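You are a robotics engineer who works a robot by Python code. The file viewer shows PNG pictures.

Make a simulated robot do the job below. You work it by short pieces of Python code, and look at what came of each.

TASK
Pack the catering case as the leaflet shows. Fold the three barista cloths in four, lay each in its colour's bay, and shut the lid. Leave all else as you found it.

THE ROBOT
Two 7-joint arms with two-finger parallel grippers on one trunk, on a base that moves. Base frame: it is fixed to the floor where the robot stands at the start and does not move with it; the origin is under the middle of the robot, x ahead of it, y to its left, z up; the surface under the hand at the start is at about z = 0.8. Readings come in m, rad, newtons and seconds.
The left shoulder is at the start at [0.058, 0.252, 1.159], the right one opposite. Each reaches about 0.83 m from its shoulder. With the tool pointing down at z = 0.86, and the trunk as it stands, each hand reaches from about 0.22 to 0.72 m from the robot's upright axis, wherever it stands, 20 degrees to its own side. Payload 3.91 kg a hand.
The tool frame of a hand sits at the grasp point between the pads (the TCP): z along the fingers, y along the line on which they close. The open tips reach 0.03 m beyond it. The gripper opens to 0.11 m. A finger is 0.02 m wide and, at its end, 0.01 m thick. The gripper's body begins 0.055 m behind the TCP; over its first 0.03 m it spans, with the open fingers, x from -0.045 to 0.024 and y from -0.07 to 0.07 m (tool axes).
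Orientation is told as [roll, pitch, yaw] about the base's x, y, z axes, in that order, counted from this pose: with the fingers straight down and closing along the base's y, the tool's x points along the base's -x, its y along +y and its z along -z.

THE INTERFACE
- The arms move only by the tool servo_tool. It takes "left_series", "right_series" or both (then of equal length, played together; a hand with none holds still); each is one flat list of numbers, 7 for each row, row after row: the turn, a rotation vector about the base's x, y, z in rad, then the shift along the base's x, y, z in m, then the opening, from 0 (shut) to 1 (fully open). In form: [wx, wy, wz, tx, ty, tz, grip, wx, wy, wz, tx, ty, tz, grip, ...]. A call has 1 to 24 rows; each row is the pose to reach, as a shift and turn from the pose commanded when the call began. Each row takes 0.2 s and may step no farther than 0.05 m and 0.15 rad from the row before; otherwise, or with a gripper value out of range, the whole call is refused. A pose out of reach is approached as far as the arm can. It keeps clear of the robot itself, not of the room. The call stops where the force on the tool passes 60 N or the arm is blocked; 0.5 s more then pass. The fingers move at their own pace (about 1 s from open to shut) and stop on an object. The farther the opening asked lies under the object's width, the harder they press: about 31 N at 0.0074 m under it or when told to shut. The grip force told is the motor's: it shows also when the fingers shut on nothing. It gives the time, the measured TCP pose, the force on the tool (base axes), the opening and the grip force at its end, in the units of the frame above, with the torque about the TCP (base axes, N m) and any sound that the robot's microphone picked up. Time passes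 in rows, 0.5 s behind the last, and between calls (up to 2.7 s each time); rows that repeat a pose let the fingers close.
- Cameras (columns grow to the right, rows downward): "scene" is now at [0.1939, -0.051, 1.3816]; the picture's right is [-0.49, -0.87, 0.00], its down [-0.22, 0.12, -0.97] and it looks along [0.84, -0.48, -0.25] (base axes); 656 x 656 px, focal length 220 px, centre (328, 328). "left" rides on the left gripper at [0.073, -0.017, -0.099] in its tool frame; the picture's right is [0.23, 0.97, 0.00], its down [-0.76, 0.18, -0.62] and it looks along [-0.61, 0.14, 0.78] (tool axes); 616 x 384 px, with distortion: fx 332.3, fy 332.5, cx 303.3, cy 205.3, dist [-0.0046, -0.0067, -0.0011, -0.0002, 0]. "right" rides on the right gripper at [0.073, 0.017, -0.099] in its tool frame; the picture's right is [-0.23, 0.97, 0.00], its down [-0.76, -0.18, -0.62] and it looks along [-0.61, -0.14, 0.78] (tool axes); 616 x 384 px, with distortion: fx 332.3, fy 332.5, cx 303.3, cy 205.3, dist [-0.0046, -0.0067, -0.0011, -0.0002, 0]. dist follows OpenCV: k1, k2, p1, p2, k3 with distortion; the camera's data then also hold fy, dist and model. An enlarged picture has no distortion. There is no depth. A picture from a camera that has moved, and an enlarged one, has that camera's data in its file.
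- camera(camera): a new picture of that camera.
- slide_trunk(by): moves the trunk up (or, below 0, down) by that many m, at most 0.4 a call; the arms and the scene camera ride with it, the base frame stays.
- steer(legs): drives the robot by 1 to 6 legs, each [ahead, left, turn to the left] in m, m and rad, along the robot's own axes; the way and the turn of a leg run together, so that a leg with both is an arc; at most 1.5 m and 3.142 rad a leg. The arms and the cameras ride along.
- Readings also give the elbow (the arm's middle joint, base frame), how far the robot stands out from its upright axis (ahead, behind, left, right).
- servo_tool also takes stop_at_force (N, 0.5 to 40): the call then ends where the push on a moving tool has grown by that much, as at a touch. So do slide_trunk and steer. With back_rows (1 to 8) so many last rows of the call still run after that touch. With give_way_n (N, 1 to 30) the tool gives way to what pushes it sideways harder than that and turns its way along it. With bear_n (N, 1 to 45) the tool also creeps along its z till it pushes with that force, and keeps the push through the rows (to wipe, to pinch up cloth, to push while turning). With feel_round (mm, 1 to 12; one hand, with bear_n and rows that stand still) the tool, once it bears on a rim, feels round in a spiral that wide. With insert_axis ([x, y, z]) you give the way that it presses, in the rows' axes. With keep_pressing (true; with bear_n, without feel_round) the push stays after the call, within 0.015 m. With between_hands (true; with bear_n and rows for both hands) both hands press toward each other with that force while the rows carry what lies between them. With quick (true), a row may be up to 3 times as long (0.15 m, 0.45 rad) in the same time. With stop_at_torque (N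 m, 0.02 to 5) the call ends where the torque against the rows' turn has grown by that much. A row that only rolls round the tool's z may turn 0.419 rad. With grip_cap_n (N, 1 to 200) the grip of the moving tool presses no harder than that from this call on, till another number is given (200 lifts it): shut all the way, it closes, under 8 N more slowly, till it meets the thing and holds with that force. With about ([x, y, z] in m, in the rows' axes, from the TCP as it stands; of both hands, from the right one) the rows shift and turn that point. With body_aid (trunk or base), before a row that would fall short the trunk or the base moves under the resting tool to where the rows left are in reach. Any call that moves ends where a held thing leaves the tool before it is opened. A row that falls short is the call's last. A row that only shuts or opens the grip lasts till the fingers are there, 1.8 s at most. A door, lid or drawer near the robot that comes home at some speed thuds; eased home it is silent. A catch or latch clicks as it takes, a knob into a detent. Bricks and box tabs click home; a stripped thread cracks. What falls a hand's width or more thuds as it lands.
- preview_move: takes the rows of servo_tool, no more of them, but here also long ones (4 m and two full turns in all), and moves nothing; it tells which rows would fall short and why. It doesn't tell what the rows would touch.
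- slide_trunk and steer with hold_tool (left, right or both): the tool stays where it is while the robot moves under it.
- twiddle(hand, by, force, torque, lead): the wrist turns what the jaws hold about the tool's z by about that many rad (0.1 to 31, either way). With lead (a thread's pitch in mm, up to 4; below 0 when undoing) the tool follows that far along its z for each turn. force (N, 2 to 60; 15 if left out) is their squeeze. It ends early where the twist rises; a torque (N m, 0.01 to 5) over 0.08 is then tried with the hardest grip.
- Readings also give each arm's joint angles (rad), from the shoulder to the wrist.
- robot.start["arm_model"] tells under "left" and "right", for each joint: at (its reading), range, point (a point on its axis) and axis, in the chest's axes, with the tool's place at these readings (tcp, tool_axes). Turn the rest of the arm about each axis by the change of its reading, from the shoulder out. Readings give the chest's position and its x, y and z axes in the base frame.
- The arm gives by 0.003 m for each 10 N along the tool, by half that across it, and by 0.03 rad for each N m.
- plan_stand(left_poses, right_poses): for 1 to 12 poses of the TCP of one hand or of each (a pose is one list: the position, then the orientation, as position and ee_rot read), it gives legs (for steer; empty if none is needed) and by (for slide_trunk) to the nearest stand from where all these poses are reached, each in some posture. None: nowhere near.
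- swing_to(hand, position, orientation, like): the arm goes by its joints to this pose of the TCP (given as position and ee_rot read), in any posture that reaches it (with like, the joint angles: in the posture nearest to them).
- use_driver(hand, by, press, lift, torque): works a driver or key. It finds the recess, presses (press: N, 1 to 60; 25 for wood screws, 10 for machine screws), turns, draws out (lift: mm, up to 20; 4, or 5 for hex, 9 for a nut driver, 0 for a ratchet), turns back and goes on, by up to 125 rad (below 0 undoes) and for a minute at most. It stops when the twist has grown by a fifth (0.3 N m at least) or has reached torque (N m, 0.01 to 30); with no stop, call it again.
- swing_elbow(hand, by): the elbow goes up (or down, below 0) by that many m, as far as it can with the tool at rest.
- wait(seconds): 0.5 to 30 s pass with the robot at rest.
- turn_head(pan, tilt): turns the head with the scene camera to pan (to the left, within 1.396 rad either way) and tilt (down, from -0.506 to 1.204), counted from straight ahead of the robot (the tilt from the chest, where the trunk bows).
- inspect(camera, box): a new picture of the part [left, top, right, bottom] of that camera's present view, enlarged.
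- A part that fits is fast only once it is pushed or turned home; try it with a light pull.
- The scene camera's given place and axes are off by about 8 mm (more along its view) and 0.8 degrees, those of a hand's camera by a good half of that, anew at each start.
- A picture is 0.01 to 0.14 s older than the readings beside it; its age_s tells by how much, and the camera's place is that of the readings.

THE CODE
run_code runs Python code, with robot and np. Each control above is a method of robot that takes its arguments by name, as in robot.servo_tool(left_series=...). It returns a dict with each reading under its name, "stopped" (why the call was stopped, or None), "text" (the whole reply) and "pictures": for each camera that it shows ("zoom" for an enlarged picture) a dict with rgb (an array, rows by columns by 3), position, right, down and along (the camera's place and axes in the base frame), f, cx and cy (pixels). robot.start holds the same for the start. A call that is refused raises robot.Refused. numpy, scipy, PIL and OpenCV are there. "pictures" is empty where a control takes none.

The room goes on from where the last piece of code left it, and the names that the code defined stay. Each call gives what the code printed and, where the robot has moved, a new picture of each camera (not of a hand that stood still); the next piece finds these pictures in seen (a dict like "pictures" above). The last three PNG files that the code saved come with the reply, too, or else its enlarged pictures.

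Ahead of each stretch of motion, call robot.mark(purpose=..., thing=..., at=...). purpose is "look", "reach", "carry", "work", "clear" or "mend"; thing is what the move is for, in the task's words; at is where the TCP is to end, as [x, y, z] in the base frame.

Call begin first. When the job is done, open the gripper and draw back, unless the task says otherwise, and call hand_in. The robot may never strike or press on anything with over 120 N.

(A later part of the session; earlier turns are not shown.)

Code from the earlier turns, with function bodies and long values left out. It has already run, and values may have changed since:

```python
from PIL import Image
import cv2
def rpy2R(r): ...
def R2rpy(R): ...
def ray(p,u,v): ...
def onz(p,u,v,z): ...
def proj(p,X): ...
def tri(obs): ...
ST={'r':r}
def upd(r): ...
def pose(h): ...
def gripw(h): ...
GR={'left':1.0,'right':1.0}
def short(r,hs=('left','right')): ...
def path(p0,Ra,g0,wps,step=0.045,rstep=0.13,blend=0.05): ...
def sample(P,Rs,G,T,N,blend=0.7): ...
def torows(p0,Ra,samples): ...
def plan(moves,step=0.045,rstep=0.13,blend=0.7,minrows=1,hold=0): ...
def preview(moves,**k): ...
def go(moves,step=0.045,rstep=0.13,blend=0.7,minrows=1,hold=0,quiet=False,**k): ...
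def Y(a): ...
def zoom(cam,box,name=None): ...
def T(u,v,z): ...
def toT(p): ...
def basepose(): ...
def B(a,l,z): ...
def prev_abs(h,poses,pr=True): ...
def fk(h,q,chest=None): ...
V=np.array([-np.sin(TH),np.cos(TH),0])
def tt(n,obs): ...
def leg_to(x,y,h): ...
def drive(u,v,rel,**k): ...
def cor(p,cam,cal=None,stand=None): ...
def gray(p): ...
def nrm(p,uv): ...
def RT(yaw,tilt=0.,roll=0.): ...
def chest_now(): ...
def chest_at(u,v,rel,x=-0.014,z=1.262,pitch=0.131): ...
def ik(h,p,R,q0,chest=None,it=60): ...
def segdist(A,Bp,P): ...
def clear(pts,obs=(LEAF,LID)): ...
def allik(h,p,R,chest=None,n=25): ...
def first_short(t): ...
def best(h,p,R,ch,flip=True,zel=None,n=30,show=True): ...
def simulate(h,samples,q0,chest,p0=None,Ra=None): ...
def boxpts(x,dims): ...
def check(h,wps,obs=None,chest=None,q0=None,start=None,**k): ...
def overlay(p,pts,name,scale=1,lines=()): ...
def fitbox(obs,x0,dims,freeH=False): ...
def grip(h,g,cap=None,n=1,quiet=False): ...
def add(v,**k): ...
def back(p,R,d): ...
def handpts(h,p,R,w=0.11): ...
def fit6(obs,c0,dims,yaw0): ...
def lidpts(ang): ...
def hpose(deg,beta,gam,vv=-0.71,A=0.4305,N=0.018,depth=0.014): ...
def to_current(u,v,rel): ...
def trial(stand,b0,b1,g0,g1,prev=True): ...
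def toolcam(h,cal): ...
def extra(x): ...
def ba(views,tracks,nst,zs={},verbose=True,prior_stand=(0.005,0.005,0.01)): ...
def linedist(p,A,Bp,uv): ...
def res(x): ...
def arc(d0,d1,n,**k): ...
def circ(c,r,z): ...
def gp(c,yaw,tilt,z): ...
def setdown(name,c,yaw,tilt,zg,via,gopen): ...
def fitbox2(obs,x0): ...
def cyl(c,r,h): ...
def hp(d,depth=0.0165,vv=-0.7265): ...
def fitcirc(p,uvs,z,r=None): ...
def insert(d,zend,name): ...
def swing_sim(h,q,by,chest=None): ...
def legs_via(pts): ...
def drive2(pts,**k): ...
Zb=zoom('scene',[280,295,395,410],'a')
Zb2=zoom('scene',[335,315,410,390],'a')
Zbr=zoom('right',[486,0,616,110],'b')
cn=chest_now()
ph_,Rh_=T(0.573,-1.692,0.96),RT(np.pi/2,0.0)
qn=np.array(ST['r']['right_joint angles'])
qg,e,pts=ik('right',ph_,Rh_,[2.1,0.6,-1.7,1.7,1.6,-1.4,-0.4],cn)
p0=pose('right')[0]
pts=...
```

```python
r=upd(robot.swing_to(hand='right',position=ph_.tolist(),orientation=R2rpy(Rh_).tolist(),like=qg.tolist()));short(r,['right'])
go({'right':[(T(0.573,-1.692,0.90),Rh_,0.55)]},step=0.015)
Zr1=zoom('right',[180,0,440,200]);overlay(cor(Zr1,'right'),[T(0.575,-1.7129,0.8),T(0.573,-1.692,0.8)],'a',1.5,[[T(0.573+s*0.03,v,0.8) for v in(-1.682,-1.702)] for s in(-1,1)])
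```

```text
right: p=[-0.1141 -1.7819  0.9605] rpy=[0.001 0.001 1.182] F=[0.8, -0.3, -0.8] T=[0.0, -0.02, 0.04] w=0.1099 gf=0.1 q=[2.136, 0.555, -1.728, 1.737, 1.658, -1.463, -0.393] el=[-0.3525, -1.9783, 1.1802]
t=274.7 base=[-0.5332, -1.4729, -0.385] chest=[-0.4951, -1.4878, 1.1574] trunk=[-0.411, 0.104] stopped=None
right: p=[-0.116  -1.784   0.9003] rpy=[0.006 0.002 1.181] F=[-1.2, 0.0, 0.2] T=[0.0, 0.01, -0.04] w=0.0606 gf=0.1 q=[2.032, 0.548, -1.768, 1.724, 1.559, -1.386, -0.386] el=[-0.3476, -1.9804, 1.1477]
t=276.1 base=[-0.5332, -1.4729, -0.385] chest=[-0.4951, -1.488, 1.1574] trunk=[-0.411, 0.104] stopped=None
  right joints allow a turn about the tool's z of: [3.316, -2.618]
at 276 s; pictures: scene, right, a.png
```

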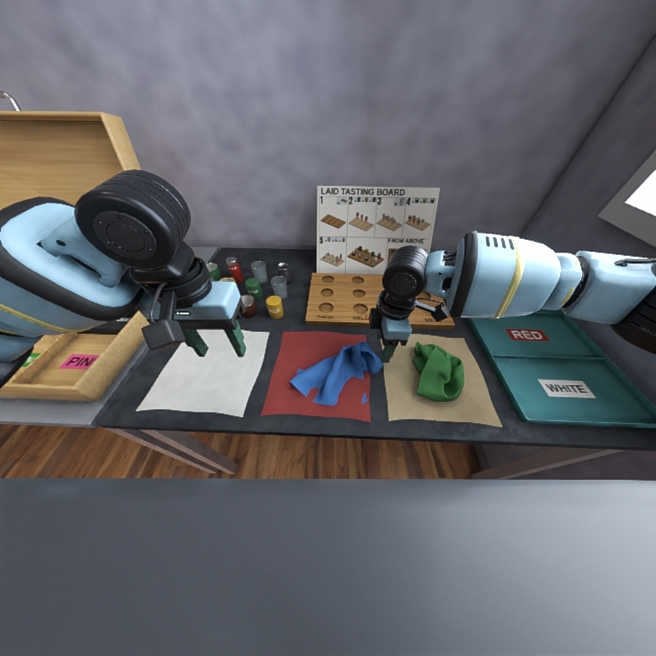

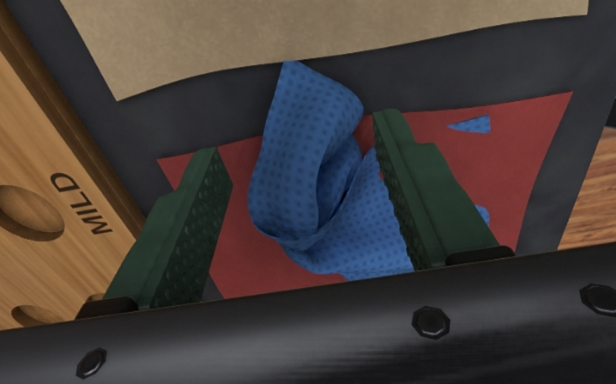

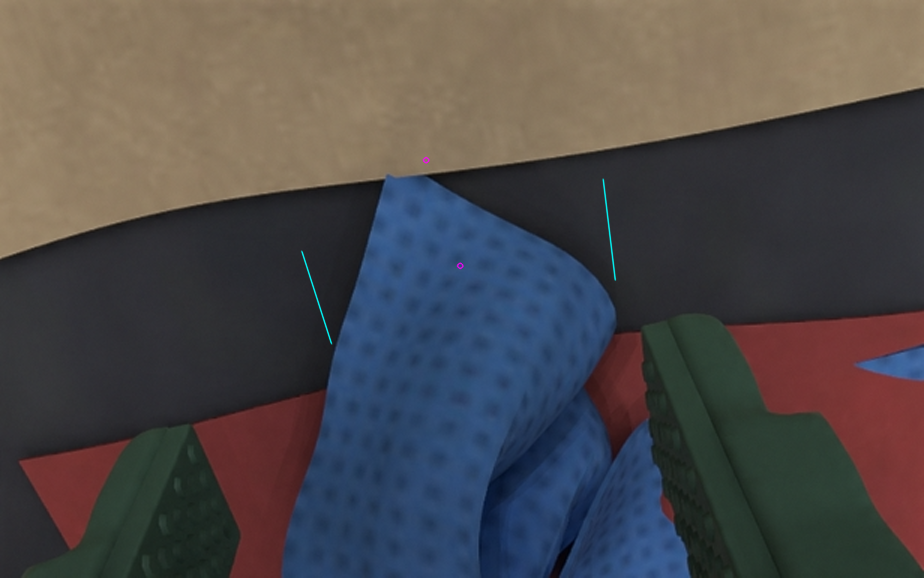

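```python
pg=T(0.576,-1.695,0.83)
go({'right':[(pg+[0,0,0.012],Rh_,0.55)]},step=0.03,quiet=True)
r=go({'right':[(pg-[0,0,0.006],Rh_,0.55)]},step=0.003,stop_at_force=3);print(toT(pose('right')[0]))
def close_slow(h,n=7,cap=40,**k):
    g0=GR[h];rows=[]
    for g in list(np.linspace(g0,0,n+1)[1:])+[0,0]: rows+=[0,0,0,0,0,0,float(g)]
    r=upd(robot.servo_tool(**{h+'_series':rows},grip_cap_n=cap,**k));GR[h]=0;short(r,[h]);return r
close_slow('right')
z=zoom('right',[180,40,440,260],'a');z=zoom('scene',[340,320,420,400],'b')
```

```text
right: p=[-0.1127 -1.7836  0.8302] rpy=[0.001 0.004 1.177] F=[-0.5, 0.3, -0.2] T=[-0.02, 0.01, -0.01] w=0.0606 gf=0.0 q=[1.937, 0.511, -1.843, 1.649, 1.47, -1.269, -0.394] el=[-0.3391, -1.967, 1.1155]
t=278.6 base=[-0.5332, -1.4729, -0.385] chest=[-0.4934, -1.4887, 1.1569] trunk=[-0.411, 0.103] stopped=stopped in row 6 (right hand): the force on the tool changed by as much as was asked; the commanded pose now lies on the row's line, as far along as the tool got
  right joints allow a turn about the tool's z of: [3.316, -2.618]
  stopped in row 6 (right hand): the force on the tool changed by as much as was asked; the commanded pose now lies on the row's line, as far along as the tool got
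[ 0.5756 -1.6919  0.8302]
right: p=[-0.1121 -1.787   0.8303] rpy=[0.001 0.004 1.177] F=[0.1, 0.7, -0.1] T=[0.0, 0.0, 0.03] w=0.0025 gf=31.4 q=[1.936, 0.513, -1.841, 1.646, 1.471, -1.269, -0.398] el=[-0.3438, -1.9713, 1.1184]
t=286.8 base=[-0.5332, -1.4729, -0.385] chest=[-0.4933, -1.4888, 1.1569] trunk=[-0.411, 0.103] stopped=None
  right joints allow a turn about the tool's z of: [3.316, -2.618]
at 287 s; pictures: scene, right, a.png, b.png
```

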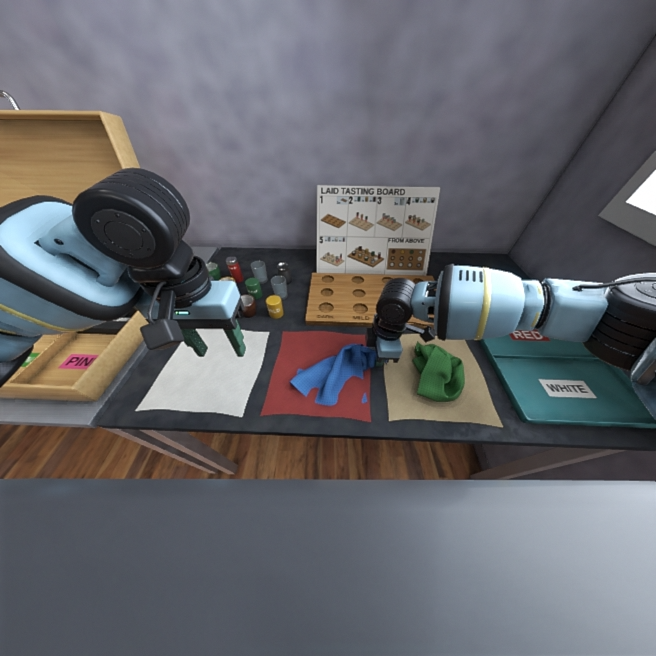

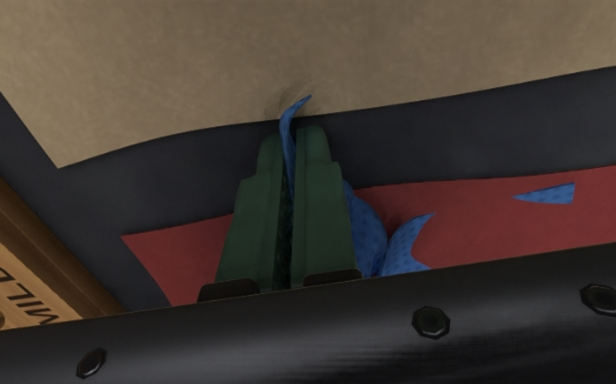

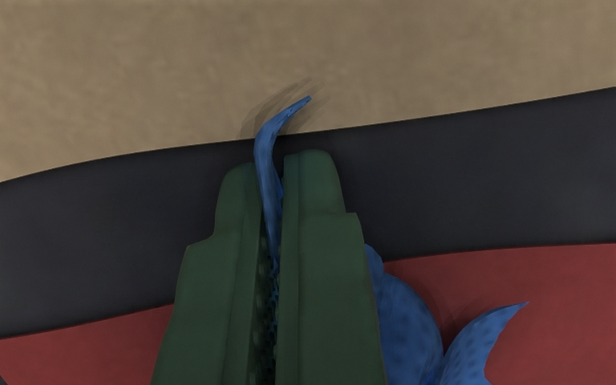

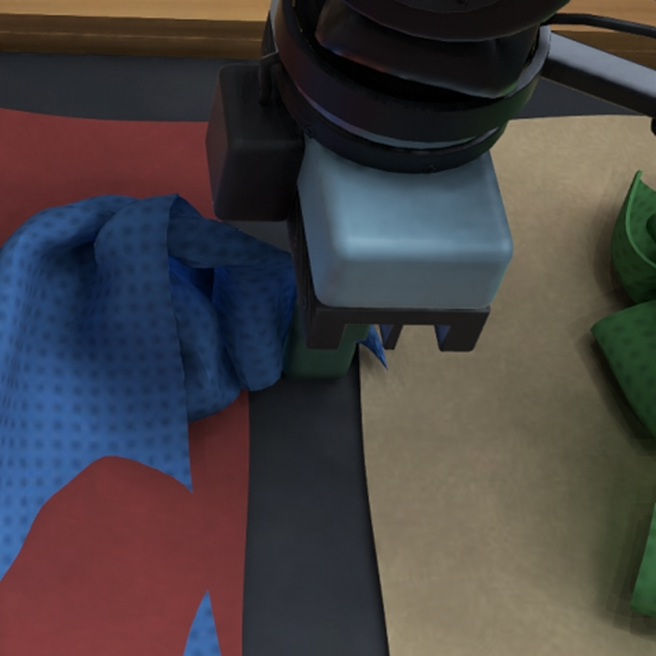

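```python
robot.mark(purpose='work',thing='blue barista cloth (shake out)',at=T(0.50,-1.62,1.24).tolist())
go({'right':[(T(0.57,-1.685,0.90),Rh_),(T(0.53,-1.62,1.06),RT(np.pi/2,0.2))]},step=0.025)
z=zoom('scene',[250,230,450,430],'a')
```

```text
right: p=[-0.1284 -1.6963  1.0612] rpy=[-0.002 -0.202  1.179] F=[-0.8, 0.6, 0.0] T=[-0.02, 0.0, -0.01] w=0.0025 gf=31.3 q=[2.229, 0.506, -1.531, 1.831, 1.829, -1.463, -0.22] el=[-0.3426, -1.964, 1.213]
t=289.2 base=[-0.5332, -1.4729, -0.385] chest=[-0.4947, -1.4876, 1.1581] trunk=[-0.411, 0.103] stopped=None
  right joints allow a turn about the tool's z of: [3.665, -2.793]
at 290 s; pictures: scene, right, a.png
```

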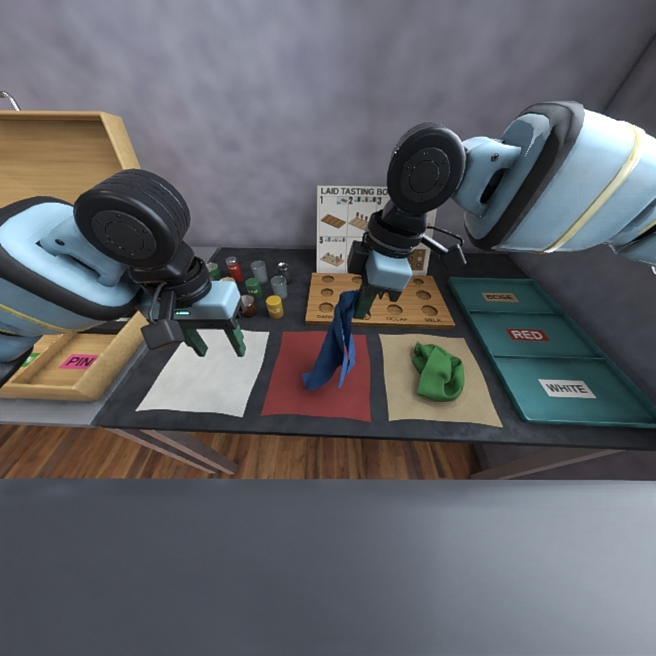

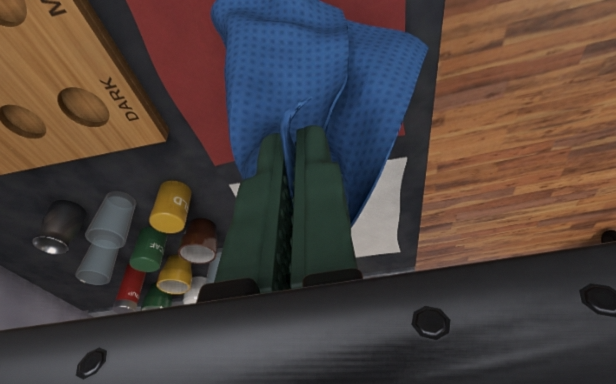

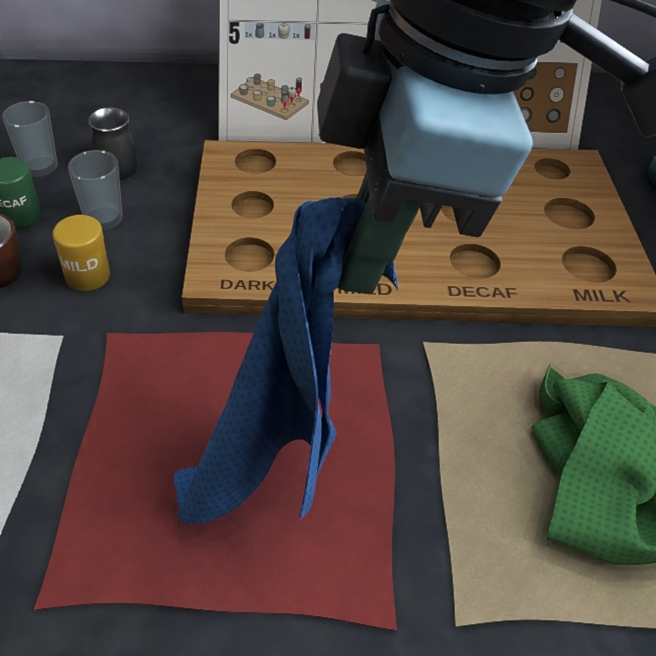

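```python
go({'right':[(T(0.50,-1.63,1.23),RT(np.pi/2,0.1))]},step=0.025)
r=upd(robot.wait(seconds=1.0))
Zh=zoom('scene',[220,130,470,440],'a')
```

```text
right: p=[-0.1574 -1.6989  1.2298] rpy=[ 0.002 -0.098  1.179] F=[0.6, 0.4, 0.2] T=[0.0, 0.0, -0.05] w=0.0025 gf=30.8 q=[2.529, 0.421, -1.41, 1.609, 2.101, -1.801, -0.241] el=[-0.3584, -1.9291, 1.3086]
t=292.8 base=[-0.5332, -1.4729, -0.385] chest=[-0.4938, -1.4872, 1.1567] trunk=[-0.411, 0.103] stopped=None
  right joints allow a turn about the tool's z of: [3.491, -2.793]
at 294 s; pictures: scene, right, a.png
```

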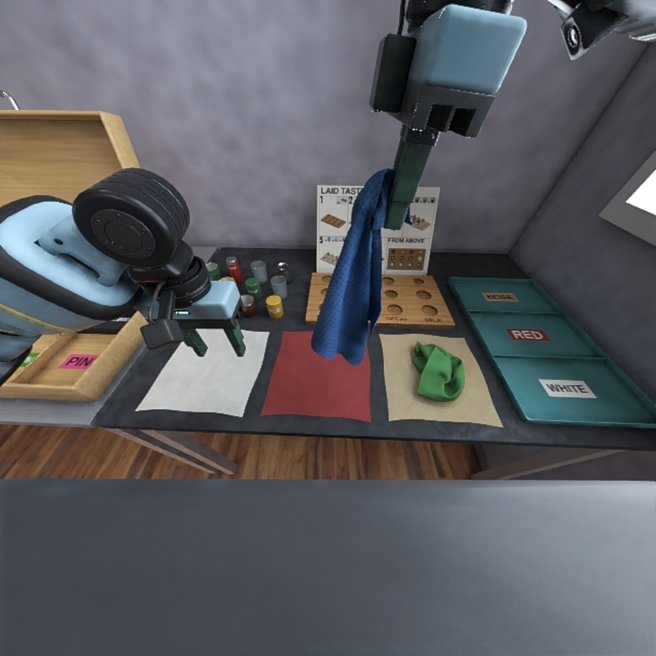

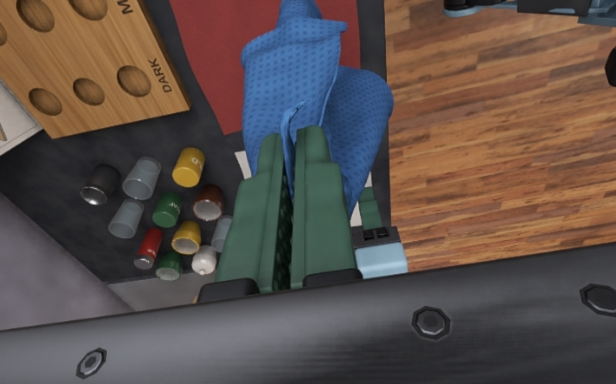

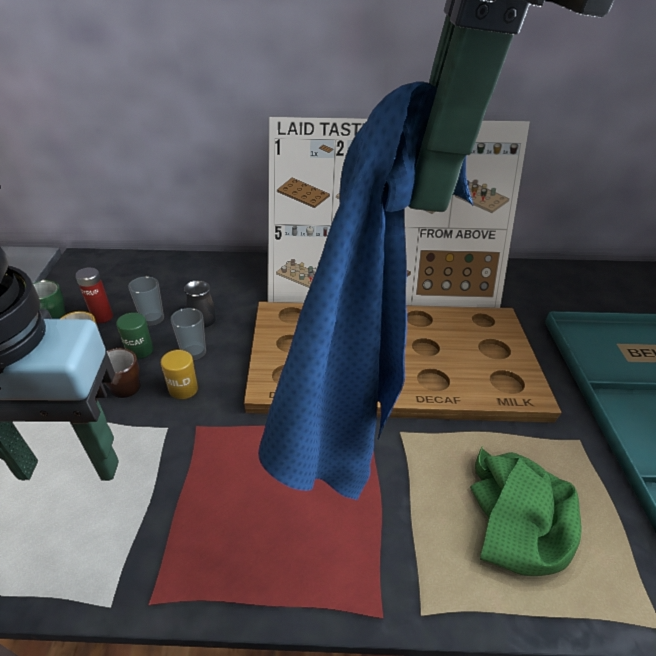

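```python
robot.mark(purpose='reach',thing='second corner of the blue cloth',at=T(0.46,-1.58,0.98).tolist())
wp=[(T(0.47,-1.42,1.03),RT(-np.pi/2,0.9),0.9)]
check('left',wp);t=preview({'left':wp})
if 'every' in t:
    go({'left':wp})
    L42=robot.camera(camera='left')['pictures']['left'];S42=robot.camera(camera='scene')['pictures']['scene']
    Zh=zoom('scene',[280,260,410,390],'a')
```

```text
rows 14 hand/arm clearance {'leaf': (0.867, 0.687), 'lid': (0.459, 0.456), 'wall': (0.688, 0.685)} max err 0.0 q end [ 1.24  0.92 -0.62  2.19  1.81 -1.27 -0.53] elbow [ 0.2945 -1.0556  1.0141]
14 rows: every row is in reach
left: p=[-0.1071 -1.4923  1.0302] rpy=[ 0.    -0.906 -1.96 ] F=[0.7, 0.7, -0.3] T=[0.01, 0.0, 0.0] w=0.0992 gf=0.1 q=[1.353, 0.998, -0.775, 2.192, 1.874, -1.154, -0.571] el=[-0.1244, -1.0733, 1.0438]
t=298.2 base=[-0.5332, -1.4729, -0.385] chest=[-0.4939, -1.4871, 1.1566] trunk=[-0.411, 0.103] stopped=None
  left joints allow a turn about the tool's z of: [2.443, -3.665]
at 298 s; pictures: scene, left, a.png
```

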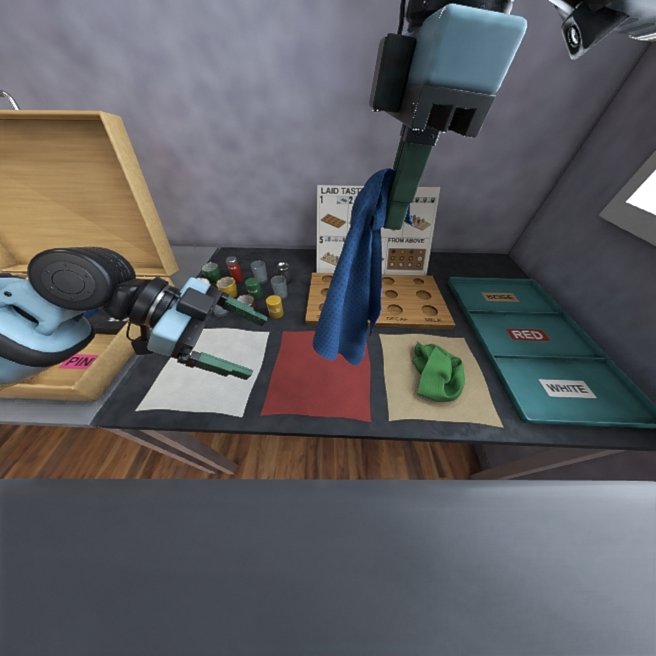

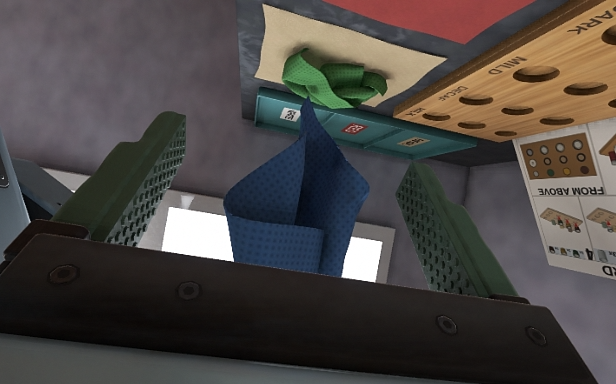

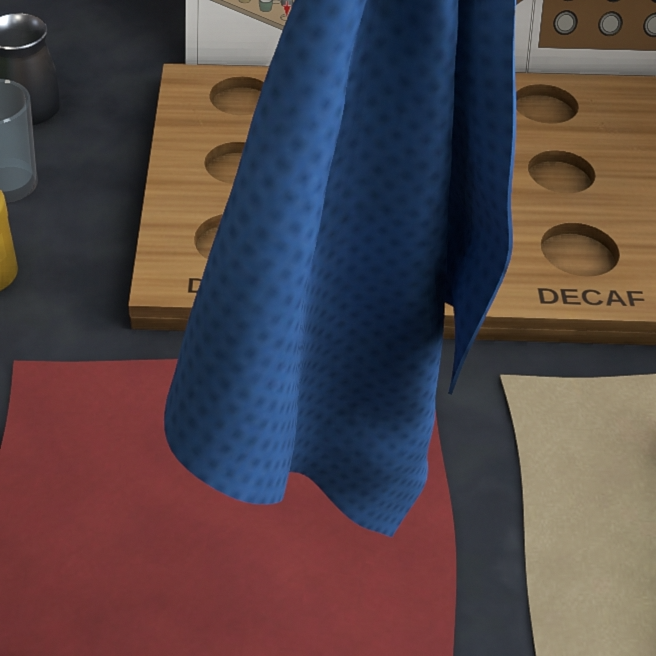

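```python
def up(p,name,scale=1):
    im=np.ascontiguousarray(p['rgb'][::-1,::-1])
    if scale!=1: im=cv2.resize(im,None,fx=scale,fy=scale,interpolation=cv2.INTER_CUBIC)
    Image.fromarray(im).save(name+'.png')
def bright(p,name,g=0.6,scale=1):
    im=(255*(p['rgb']/255.)**g).astype(np.uint8)
    if scale!=1: im=cv2.resize(im,None,fx=scale,fy=scale,interpolation=cv2.INTER_CUBIC)
    Image.fromarray(im).save(name+'.png')
Zl=zoom('left',[170,85,450,285]);bright(Zl,'a',0.6,1.5)
Zr=zoom('right',[200,0,440,240]);bright(Zr,'b',0.8,1.3)
```

```text
at 298 s; pictures: a.png, b.png
```

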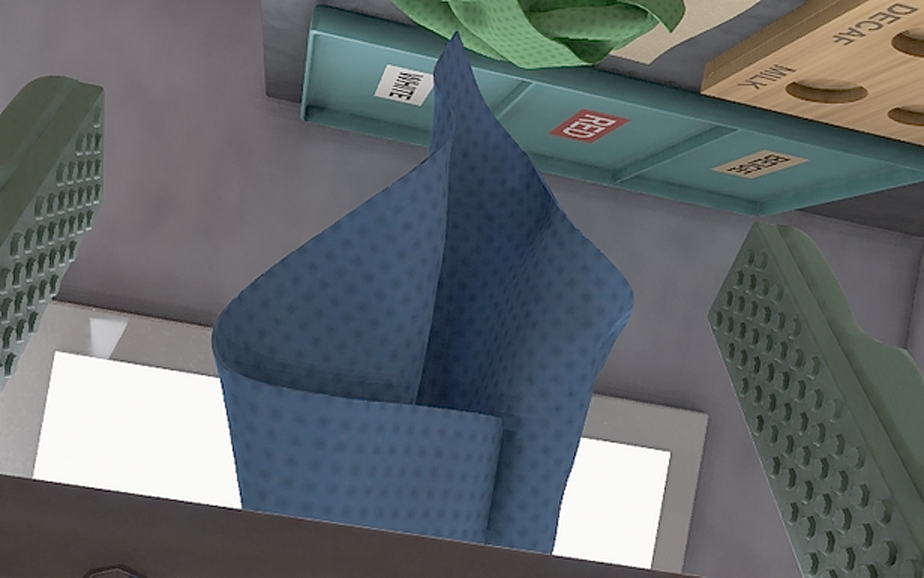

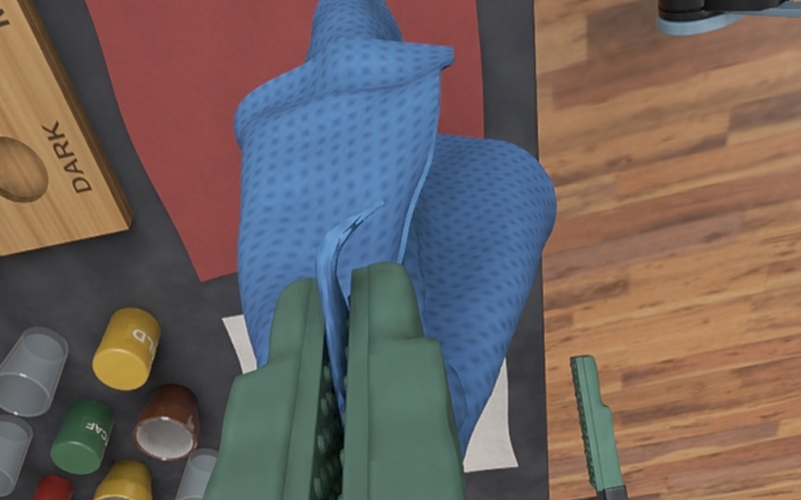

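```python
zl=cor(Zl,'left');zr=cor(Zr,'right');zh=cor(Zh,'scene')
tt('bottom',[(zl,457/1.5,33/1.5),(zh,393,536)])
tt('right flap corner',[(zr,454/1.3,50/1.3),(zh,450,393)])
tt('right flap kink',[(zr,440/1.3,125/1.3),(zh,512,255)])
o,d=ray(zl,502/1.5,417/1.5)
for v in(-1.54,-1.56,-1.58,-1.6): X_=o+d*(v-o@V)/(d@V);print(toT(X_),proj(zh,X_),proj(zr,X_)*1.3)
tt('lobe',[(zl,215/1.5,345/1.5),(zh,245,500)])
print(toT(pose('right')[0]))
```

```text
bottom [ 0.4864 -1.622   0.9226] [array([0.2, 0.2]), array([-0. ,  0.3])]
right flap corner [ 0.4696 -1.6247  1.0375] [array([ 1.6, -4.7]), array([-5.5, -3.5])]
right flap kink [ 0.4776 -1.6289  1.096 ] [array([  8.8, -23.7]), array([-26.2, -18.9])]
[ 0.5068 -1.54    1.0455] [180.5908 283.8163] [400.5122 275.5308]
[ 0.5113 -1.56    1.0467] [240.9791 272.6625] [381.5288 239.3108]
[ 0.5157 -1.58    1.0478] [300.7266 261.6271] [360.6606 199.4945]
[ 0.5201 -1.6     1.0489] [359.8434 250.7082] [337.6121 155.5184]
lobe [ 0.4281 -1.5625  1.0394] [array([-3.1, -2.8]), array([ 0.4, -5.8])]
[ 0.5018 -1.6306  1.2296]
at 298 s; pictures: none, as the robot has not moved
```

```python
robot.mark(purpose='carry',thing='blue barista cloth',at=T(0.49,-1.32,1.23).tolist())
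drive(0.16,-1.63,0.9)
def toB(p):
    o,th=basepose();d=np.array(p)-o;return np.array([d[0]*np.cos(th)+d[1]*np.sin(th),-d[0]*np.sin(th)+d[1]*np.cos(th),d[2]])
def RB(yaw,tilt=0.,roll=0.): return rpy2R([roll,-tilt,basepose()[1]+yaw])
print(toB(pose('right')[0]),toB(pose('left')[0]))
wp=[(B(0.50,-0.04,1.22),RB(np.pi-0.1,0.1))]
check('right',wp);preview({'right':wp})
```

```text
left: p=[-0.1852 -1.2486  1.0288] rpy=[-0.002 -0.905 -1.071] F=[0.5, 0.0, -0.1] T=[0.01, -0.01, -0.02] w=0.0992 gf=0.0 q=[1.353, 1.0, -0.775, 2.194, 1.873, -1.154, -0.567] el=[-0.5232, -1.0006, 1.043]
right: p=[-0.0597 -1.4214  1.2284] rpy=[ 0.001 -0.098  2.062] F=[0.0, 0.1, -0.1] T=[-0.01, -0.01, 0.01] w=0.0025 gf=31.4 q=[2.529, 0.421, -1.41, 1.609, 2.101, -1.799, -0.241] el=[-0.0056, -1.7233, 1.3064]
t=300.8 base=[-0.4737, -1.5671, 0.504] chest=[-0.4351, -1.5451, 1.1566] trunk=[-0.411, 0.104] stopped=None
leg [ 0.056 -0.102  0.894] dt 2.6000000000000227 base uv [ 0.1593 -1.6294  0.    ] rel 0.895
[ 0.4329 -0.0724  1.2284] [0.4064 0.1396 1.0288]
rows 12 hand/arm clearance {'leaf': (0.847, 0.896), 'lid': (0.399, 0.467), 'wall': (0.59, 0.632)} max err 0.0001 q end [ 2.43  0.17 -1.37  1.17  1.96 -1.99 -1.9 ] elbow [ 0.606  -1.5192  1.2854]
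12 rows: every row is in reach
at 301 s; pictures: scene, right, left
```

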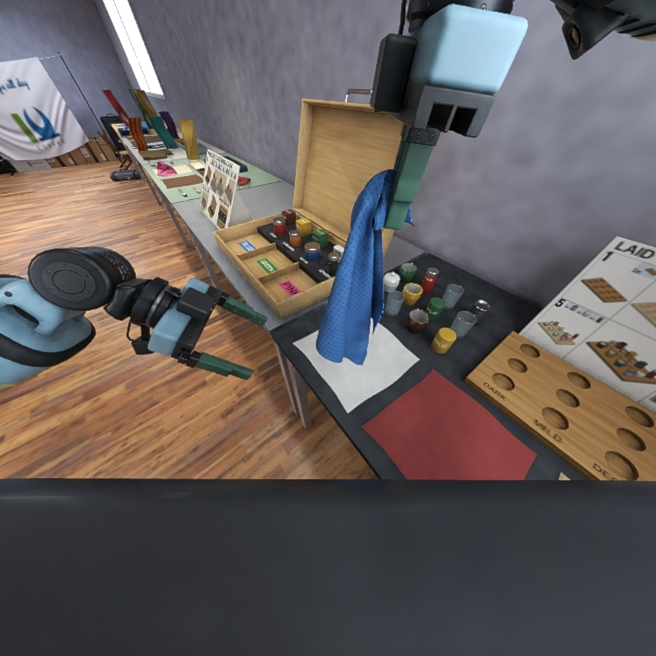

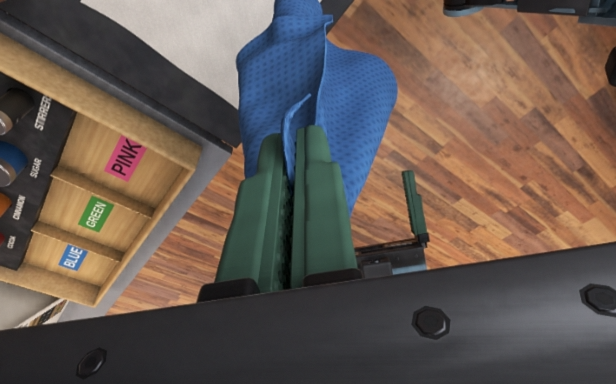

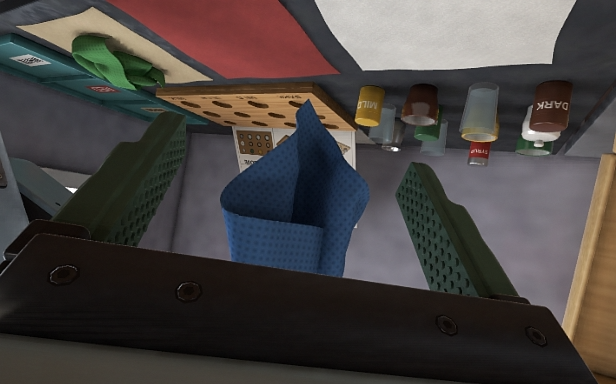

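```python
robot.mark(purpose='work',thing='blue barista cloth (present its second corner)',at=B(0.49,-0.05,1.21).tolist())
go({'right':[(B(0.49,-0.05,1.21),RB(np.pi-0.1,-0.1))]},rstep=0.11)
r=upd(robot.wait(seconds=1.0))
Zh=zoom('scene',[270,230,430,400],'a');Zl=zoom('left',[170,60,450,285]);bright(Zl,'b',0.7,1.5)
```

```text
right: p=[-0.0198 -1.3744  1.2095] rpy=[ 0.001  0.098 -2.74 ] F=[-0.1, -0.8, -0.7] T=[0.06, -0.03, -0.02] w=0.0024 gf=31.5 q=[2.52, 0.278, -1.492, 1.426, 1.93, -1.813, -1.838] el=[-0.0166, -1.675, 1.3084]
t=304.8 base=[-0.4738, -1.5671, 0.503] chest=[-0.4356, -1.5467, 1.1555] trunk=[-0.411, 0.104] stopped=None
  right joints allow a turn about the tool's z of: [5.061, -1.222]
at 307 s; pictures: scene, right, a.png, b.png
```

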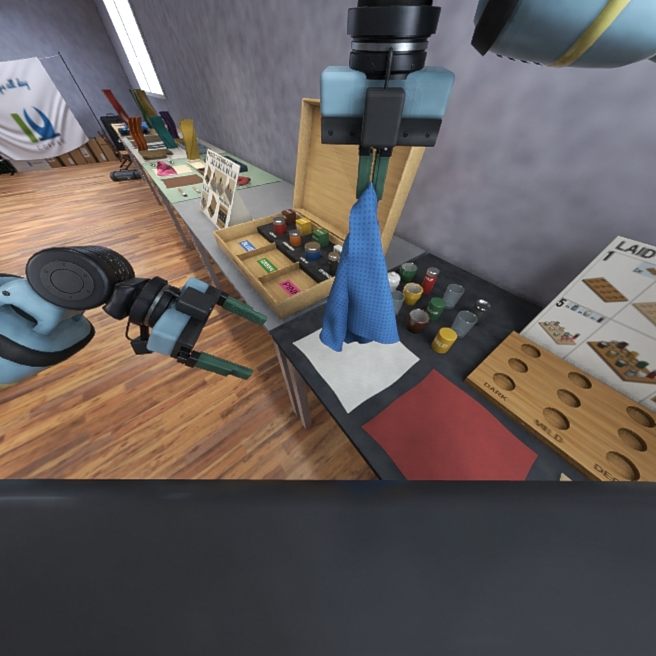

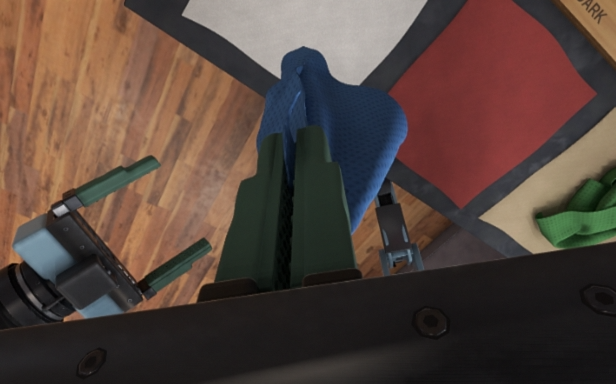

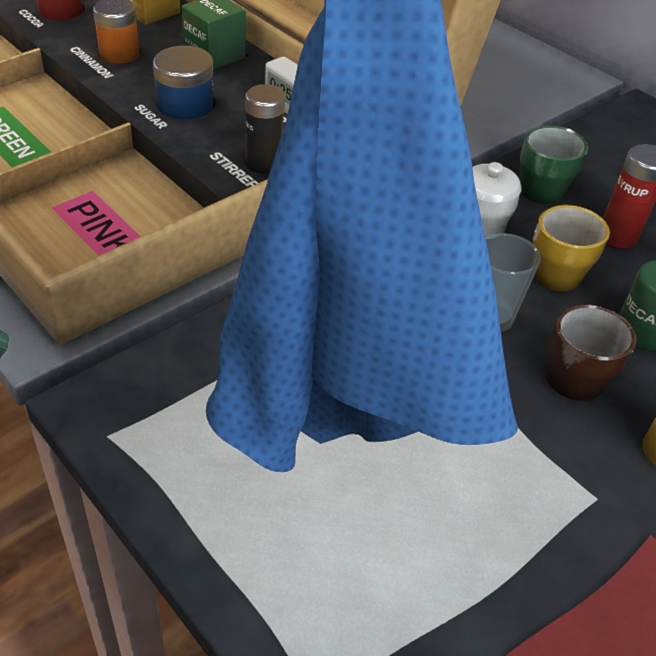

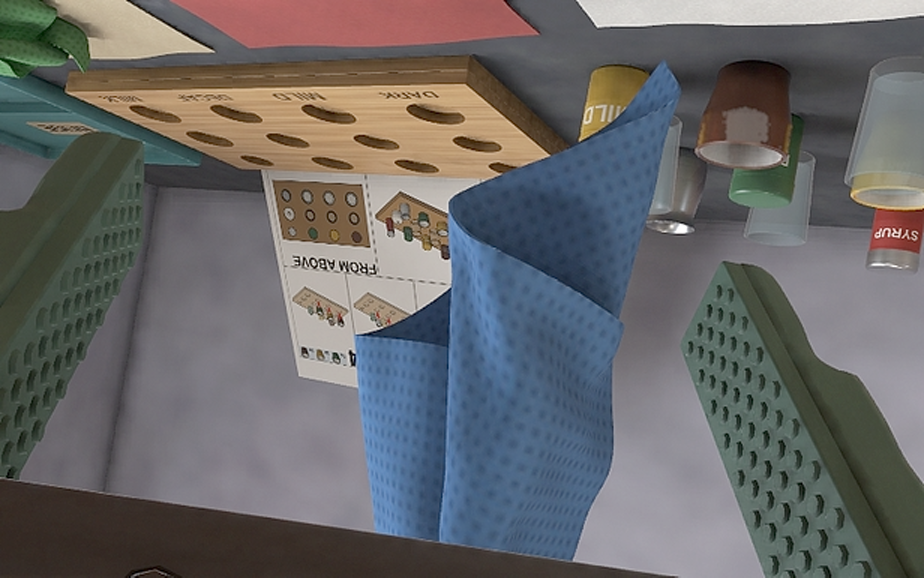

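```python
def tb(n,obs):
    X,e=tri(obs);print(n,toB(X),e);return X
zl=cor(Zl,'left');zh=cor(Zh,'scene')
Xc=tb('corner',[(zl,447/1.5,345/1.5),(zh,314,383)])
tb('flap outer',[(zl,357/1.5,335/1.5),(zh,440,438)])
tb('left lobe',[(zl,450/1.5,205/1.5),(zh,285,472)])
o,d=ray(zh,314,383)
for z_ in(1.0,1.02,1.04,1.06): X_=o+d*(z_-o[2])/d[2];print(toB(X_),proj(zl,X_)*1.5)
```

```text
corner [ 0.4298 -0.0327  1.0212] [array([2.2, 2.7]), array([0.3, 4.1])]
flap outer [ 0.3992 -0.0842  1.0215] [array([1.8, 1.9]), array([0.1, 3.9])]
left lobe [ 0.4188 -0.0213  0.9729] [array([-1.3, -1.3]), array([ 0., -2.])]
[ 0.4506 -0.0352  1.    ] [515.8312 301.4172]
[ 0.4332 -0.0329  1.02  ] [460.3207 347.4295]
[ 0.4158 -0.0306  1.04  ] [403.0446 394.9053]
[ 0.3985 -0.0283  1.06  ] [343.9173 443.9156]
at 307 s; pictures: none, as the robot has not moved
```

```python
Zr=zoom('right',[230,30,430,200]);bright(Zr,'a',0.55,1.5)
zr=cor(Zr,'right')
o,d=ray(zl,622/1.5,322/1.5)
for y_ in(0,-0.02,-0.04,-0.06,-0.08):
    o2,o3=toB(o),toB(o+d);X_=o+d*(y_-o2[1])/(o3[1]-o2[1]);print(toB(X_),proj(zr,X_)*1.5,proj(zh,X_))
```

```text
[ 0.4791 -0.      1.0038] [241.2561 239.4109] [241.0802 334.7546]
[ 0.4859 -0.02    1.0017] [302.9505 187.2681] [280.5655 328.1093]
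[ 0.4928 -0.04    0.9996] [367.0289 133.1105] [318.9436 321.6504]
[ 0.4996 -0.06    0.9976] [433.6321  76.8189] [356.2604 315.37  ]
[ 0.5064 -0.08    0.9955] [502.9124  18.2648] [392.5595 309.261 ]
at 307 s; pictures: a.png
```

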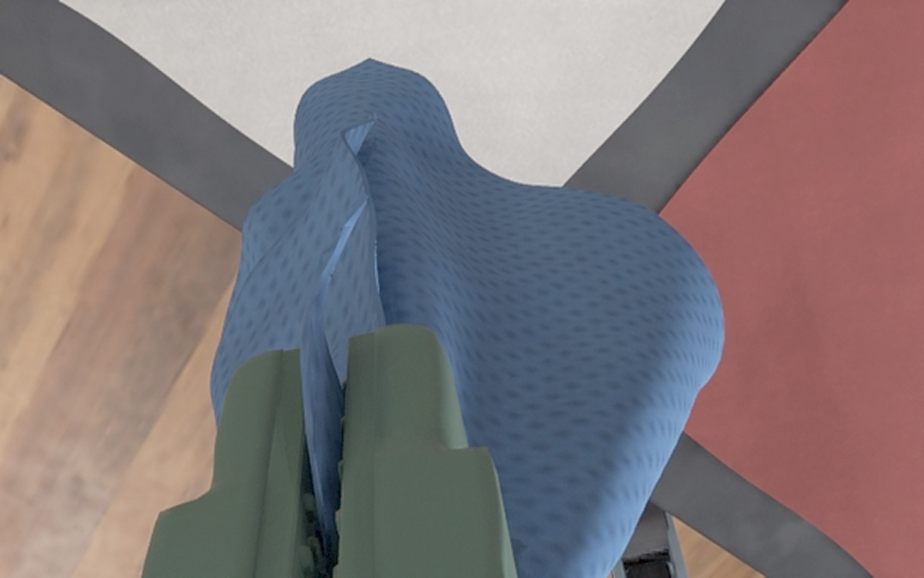

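```python
pR=B(0.455,-0.03,1.21);RR=RB(np.pi-0.1+0.97,-0.1)
p0,R0_=pose('right');Xc=pR+RR@R0_.T@(B(0.494,-0.042,0.999)-p0);print(toB(Xc))
RL=RB(-2.15,1.45);pL=Xc+[0,0,0.012]-RL[:,2]*0.13
mv={'right':[(pR,RR)],'left':[(pL,RL,0.35)]}
check('left',mv['left']);check('right',mv['right']);t=preview(mv)
```

```text
[ 0.4503 -0.0222  0.9996]
rows 7 hand/arm clearance {'leaf': (0.617, 0.614), 'lid': (0.433, 0.467), 'wall': (0.734, 0.775)} max err 0.0 q end [ 1.47  0.39 -0.77  1.14  2.34 -1.72 -1.35] elbow [ 0.0945 -1.1389  0.9991]
rows 8 hand/arm clearance {'leaf': (0.868, 0.936), 'lid': (0.428, 0.506), 'wall': (0.613, 0.656)} max err 0.0001 q end [ 2.44  0.28 -1.34  1.53  1.93 -1.82 -2.66] elbow [ 0.6317 -1.55    1.2851]
8 rows: every row is in reach
at 307 s; pictures: scene
```

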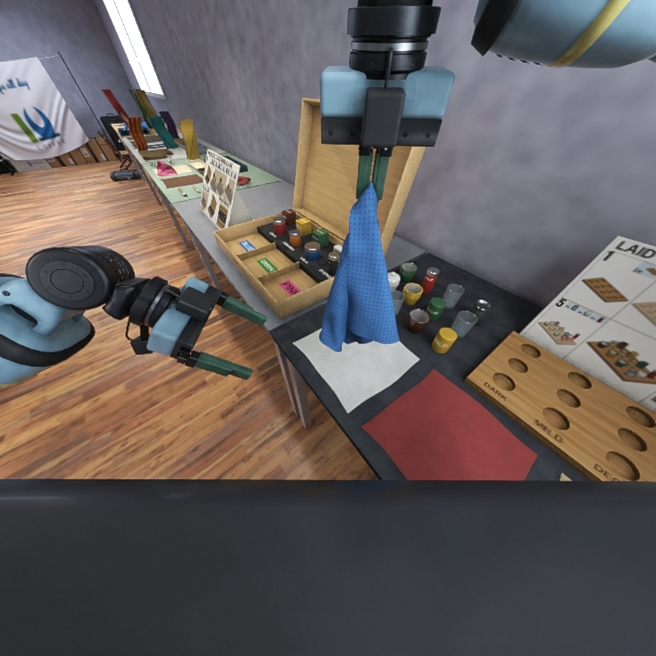

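```python
RR=RB(np.pi-0.1+1.15,-0.1);Xc=pR+RR@R0_.T@(B(0.494,-0.042,0.999)-p0)
RL=RB(-1.97,1.45);pL=Xc+[0,0,0.012]-RL[:,2]*0.11
robot.mark(purpose='reach',thing='second corner of the blue cloth',at=Xc.tolist())
go({'right':[(pR,RR)],'left':[(pL,RL,0.4)]},rstep=0.1)
r=upd(robot.wait(seconds=1.0))
Zh=zoom('scene',[270,250,410,390],'a');Zl=zoom('left',[170,0,450,200]);bright(Zl,'b',0.7,1.5)
Zr=zoom('right',[230,30,430,200]);bright(Zr,'c',0.55,1.2)
```

```text
right: p=[-0.0598 -1.3737  1.2109] rpy=[-0.003  0.1   -1.584] F=[0.4, 0.3, 0.4] T=[-0.02, 0.01, -0.05] w=0.0024 gf=31.2 q=[2.389, 0.283, -1.297, 1.531, 1.913, -1.847, -2.836] el=[-0.0018, -1.6683, 1.2764]
left: p=[-0.0811 -1.2629  1.0251] rpy=[-0.006 -1.45  -1.459] F=[-0.3, 0.2, 0.3] T=[0.03, 0.01, -0.01] w=0.0436 gf=0.0 q=[1.299, 0.508, -0.712, 1.484, 2.279, -1.428, -1.23] el=[-0.3975, -1.073, 0.9694]
t=309.8 base=[-0.4738, -1.5671, 0.503] chest=[-0.4351, -1.5459, 1.1601] trunk=[-0.411, 0.104] stopped=None
  left joints allow a turn about the tool's z of: [1.92, -4.538]
  right joints allow a turn about the tool's z of: [6.109, -0.175]
at 311 s; pictures: scene, right, left, a.png, b.png, c.png
```

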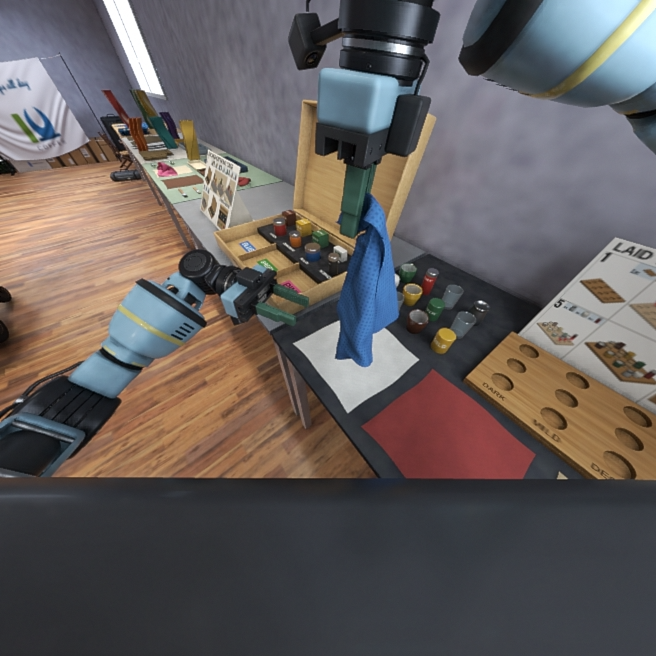

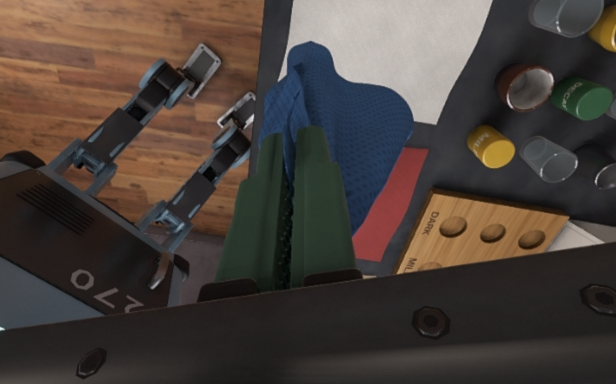

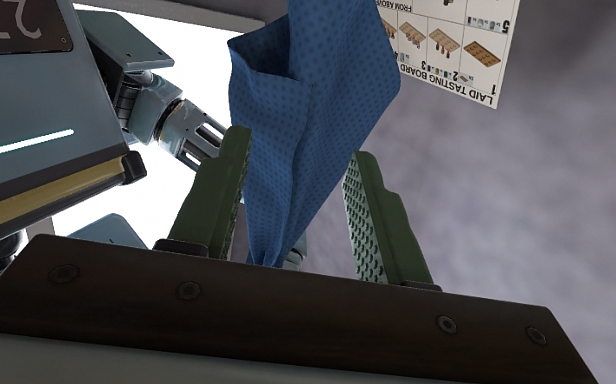

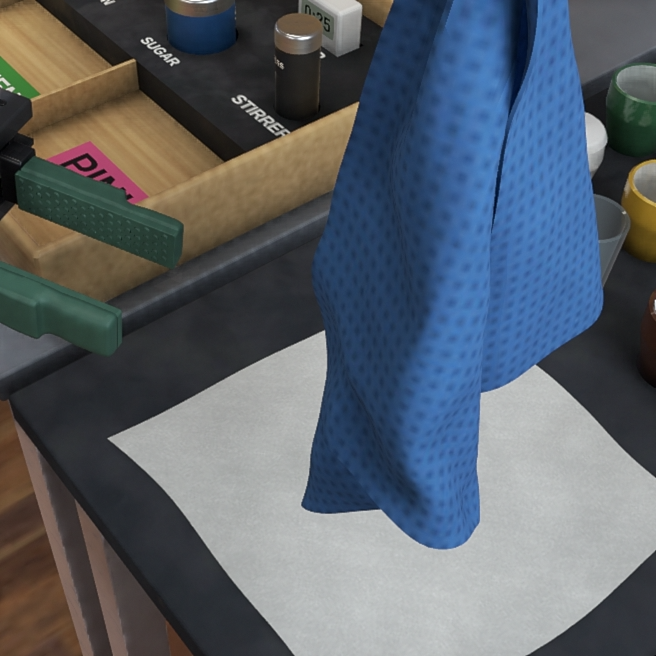

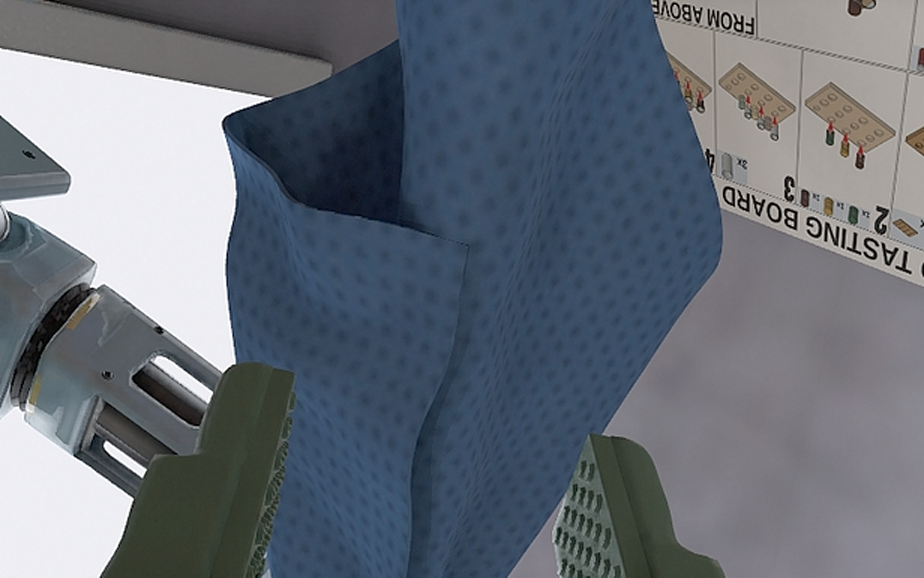

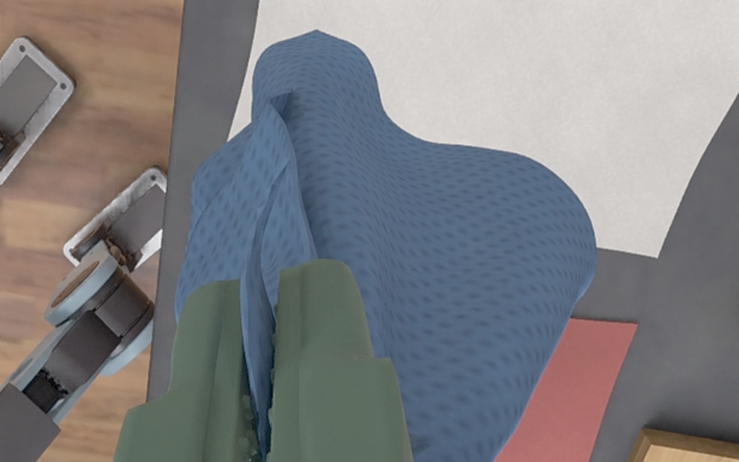

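```python
zl=cor(Zl,'left');zr=cor(Zr,'right');zh=cor(Zh,'scene')
Xc=tb('corner',[(zl,468/1.5,245/1.5),(zr,293/1.2,92/1.2)])
print('scene px',proj(zh,Xc))
def epi(p,uv,others,ds):
    o,d=ray(p,*uv)
    for t in ds: X_=o+d*t;print('  ',toB(X_),[np.round(proj(q,X_)*s) for q,s in others])
dd=np.linalg.norm(Xc-zl['position']);print(dd)
for uv in((380,222),(293,200),(224,125)):
    print(uv);epi(zl,(uv[0]/1.5,uv[1]/1.5),[(zr,1.2),(zh,1)],dd+np.array([-0.02,0,0.02,0.04,0.06]))
print('left tcp',toB(pose('left')[0]))
```

```text
corner [ 0.4516 -0.0202  1.0028] [array([-9.3, -1.3]), array([ 7.2, -3.7])]
scene px [319.7328 368.7334]
0.21787162513930944
(380, 222)
   [0.4437 0.0035 0.9985] [array([232.,  44.]), array([260., 391.])]
   [ 0.4363 -0.0148  1.0023] [array([255., 109.]), array([307., 399.])]
   [ 0.4289 -0.033   1.006 ] [array([277., 170.]), array([355., 408.])]
   [ 0.4216 -0.0512  1.0097] [array([298., 230.]), array([405., 417.])]
   [ 0.4142 -0.0694  1.0135] [array([318., 286.]), array([458., 427.])]
(293, 200)
   [0.4283 0.0104 0.9981] [array([183.,  62.]), array([242., 422.])]
   [ 0.4194 -0.0072  1.0018] [array([201., 127.]), array([288., 434.])]
   [ 0.4105 -0.0247  1.0055] [array([220., 190.]), array([335., 447.])]
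   [ 0.4016 -0.0422  1.0092] [array([237., 249.]), array([385., 461.])]
   [ 0.3927 -0.0597  1.0129] [array([253., 305.]), array([437., 476.])]
(224, 125)
   [0.4154 0.0157 0.9882] [array([148.,  73.]), array([228., 464.])]
   [ 0.4051 -0.0012  0.9909] [array([163., 137.]), array([272., 482.])]
   [ 0.3949 -0.0182  0.9936] [array([178., 197.]), array([318., 501.])]
   [ 0.3847 -0.0352  0.9962] [array([192., 254.]), array([366., 520.])]
   [ 0.3745 -0.0522  0.9989] [array([206., 308.]), array([417., 541.])]
left tcp [0.49   0.0769 1.0254]
at 311 s; pictures: none, as the robot has not moved
```

```python
RR=RB(3.44,-0.05)
RL=RB(-np.pi/2,1.2)
mv={'right':[(B(0.495,-0.04,1.14),RR),(B(0.485,-0.04,1.115),RR)],'left':[(B(0.40,0.125,0.93),RL,0.4)]}
check('left',mv['left']);check('right',mv['right']);t=preview(mv)
if 'every' in t:
    robot.mark(purpose='work',thing='blue barista cloth (part its side corner from the folds)',at=B(0.41,-0.04,1.055).tolist())
    go(mv,rstep=0.09,quiet=True)
    go({'right':[(B(0.455,-0.04,1.08),RR),(B(0.41,-0.04,1.055),RR)]},step=0.015)
    Zh=zoom('scene',[260,290,440,470],'a');Zl=zoom('left',[150,0,470,280]);bright(Zl,'b',0.7,1.4)
```

```text
rows 4 hand/arm clearance {'leaf': (0.687, 0.684), 'lid': (0.474, 0.526), 'wall': (0.757, 0.838)} max err 0.0 q end [ 0.89  0.95 -0.7   2.09  1.96 -0.89 -1.04] elbow [-0.1299 -1.1736  0.9723]
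rows 7 hand/arm clearance {'leaf': (0.83, 0.9), 'lid': (0.412, 0.479), 'wall': (0.627, 0.638)} max err 0.0001 q end [ 2.3   0.32 -1.49  1.6   1.81 -1.71 -2.13] elbow [ 0.6486 -1.5441  1.2469]
7 rows: every row is in reach
right: p=[-0.0948 -1.4051  1.0578] rpy=[ 0.006  0.051 -2.339] F=[-0.1, -0.1, 0.1] T=[-0.01, -0.02, 0.04] w=0.0025 gf=31.1 q=[2.283, 0.382, -1.543, 1.944, 1.792, -1.59, -1.873] el=[0.0187, -1.6934, 1.2333]
t=316.2 base=[-0.4738, -1.5671, 0.503] chest=[-0.4365, -1.5462, 1.1551] trunk=[-0.411, 0.104] stopped=None
  right joints allow a turn about the tool's z of: [5.236, -1.047]
at 317 s; pictures: scene, right, left, a.png, b.png
```

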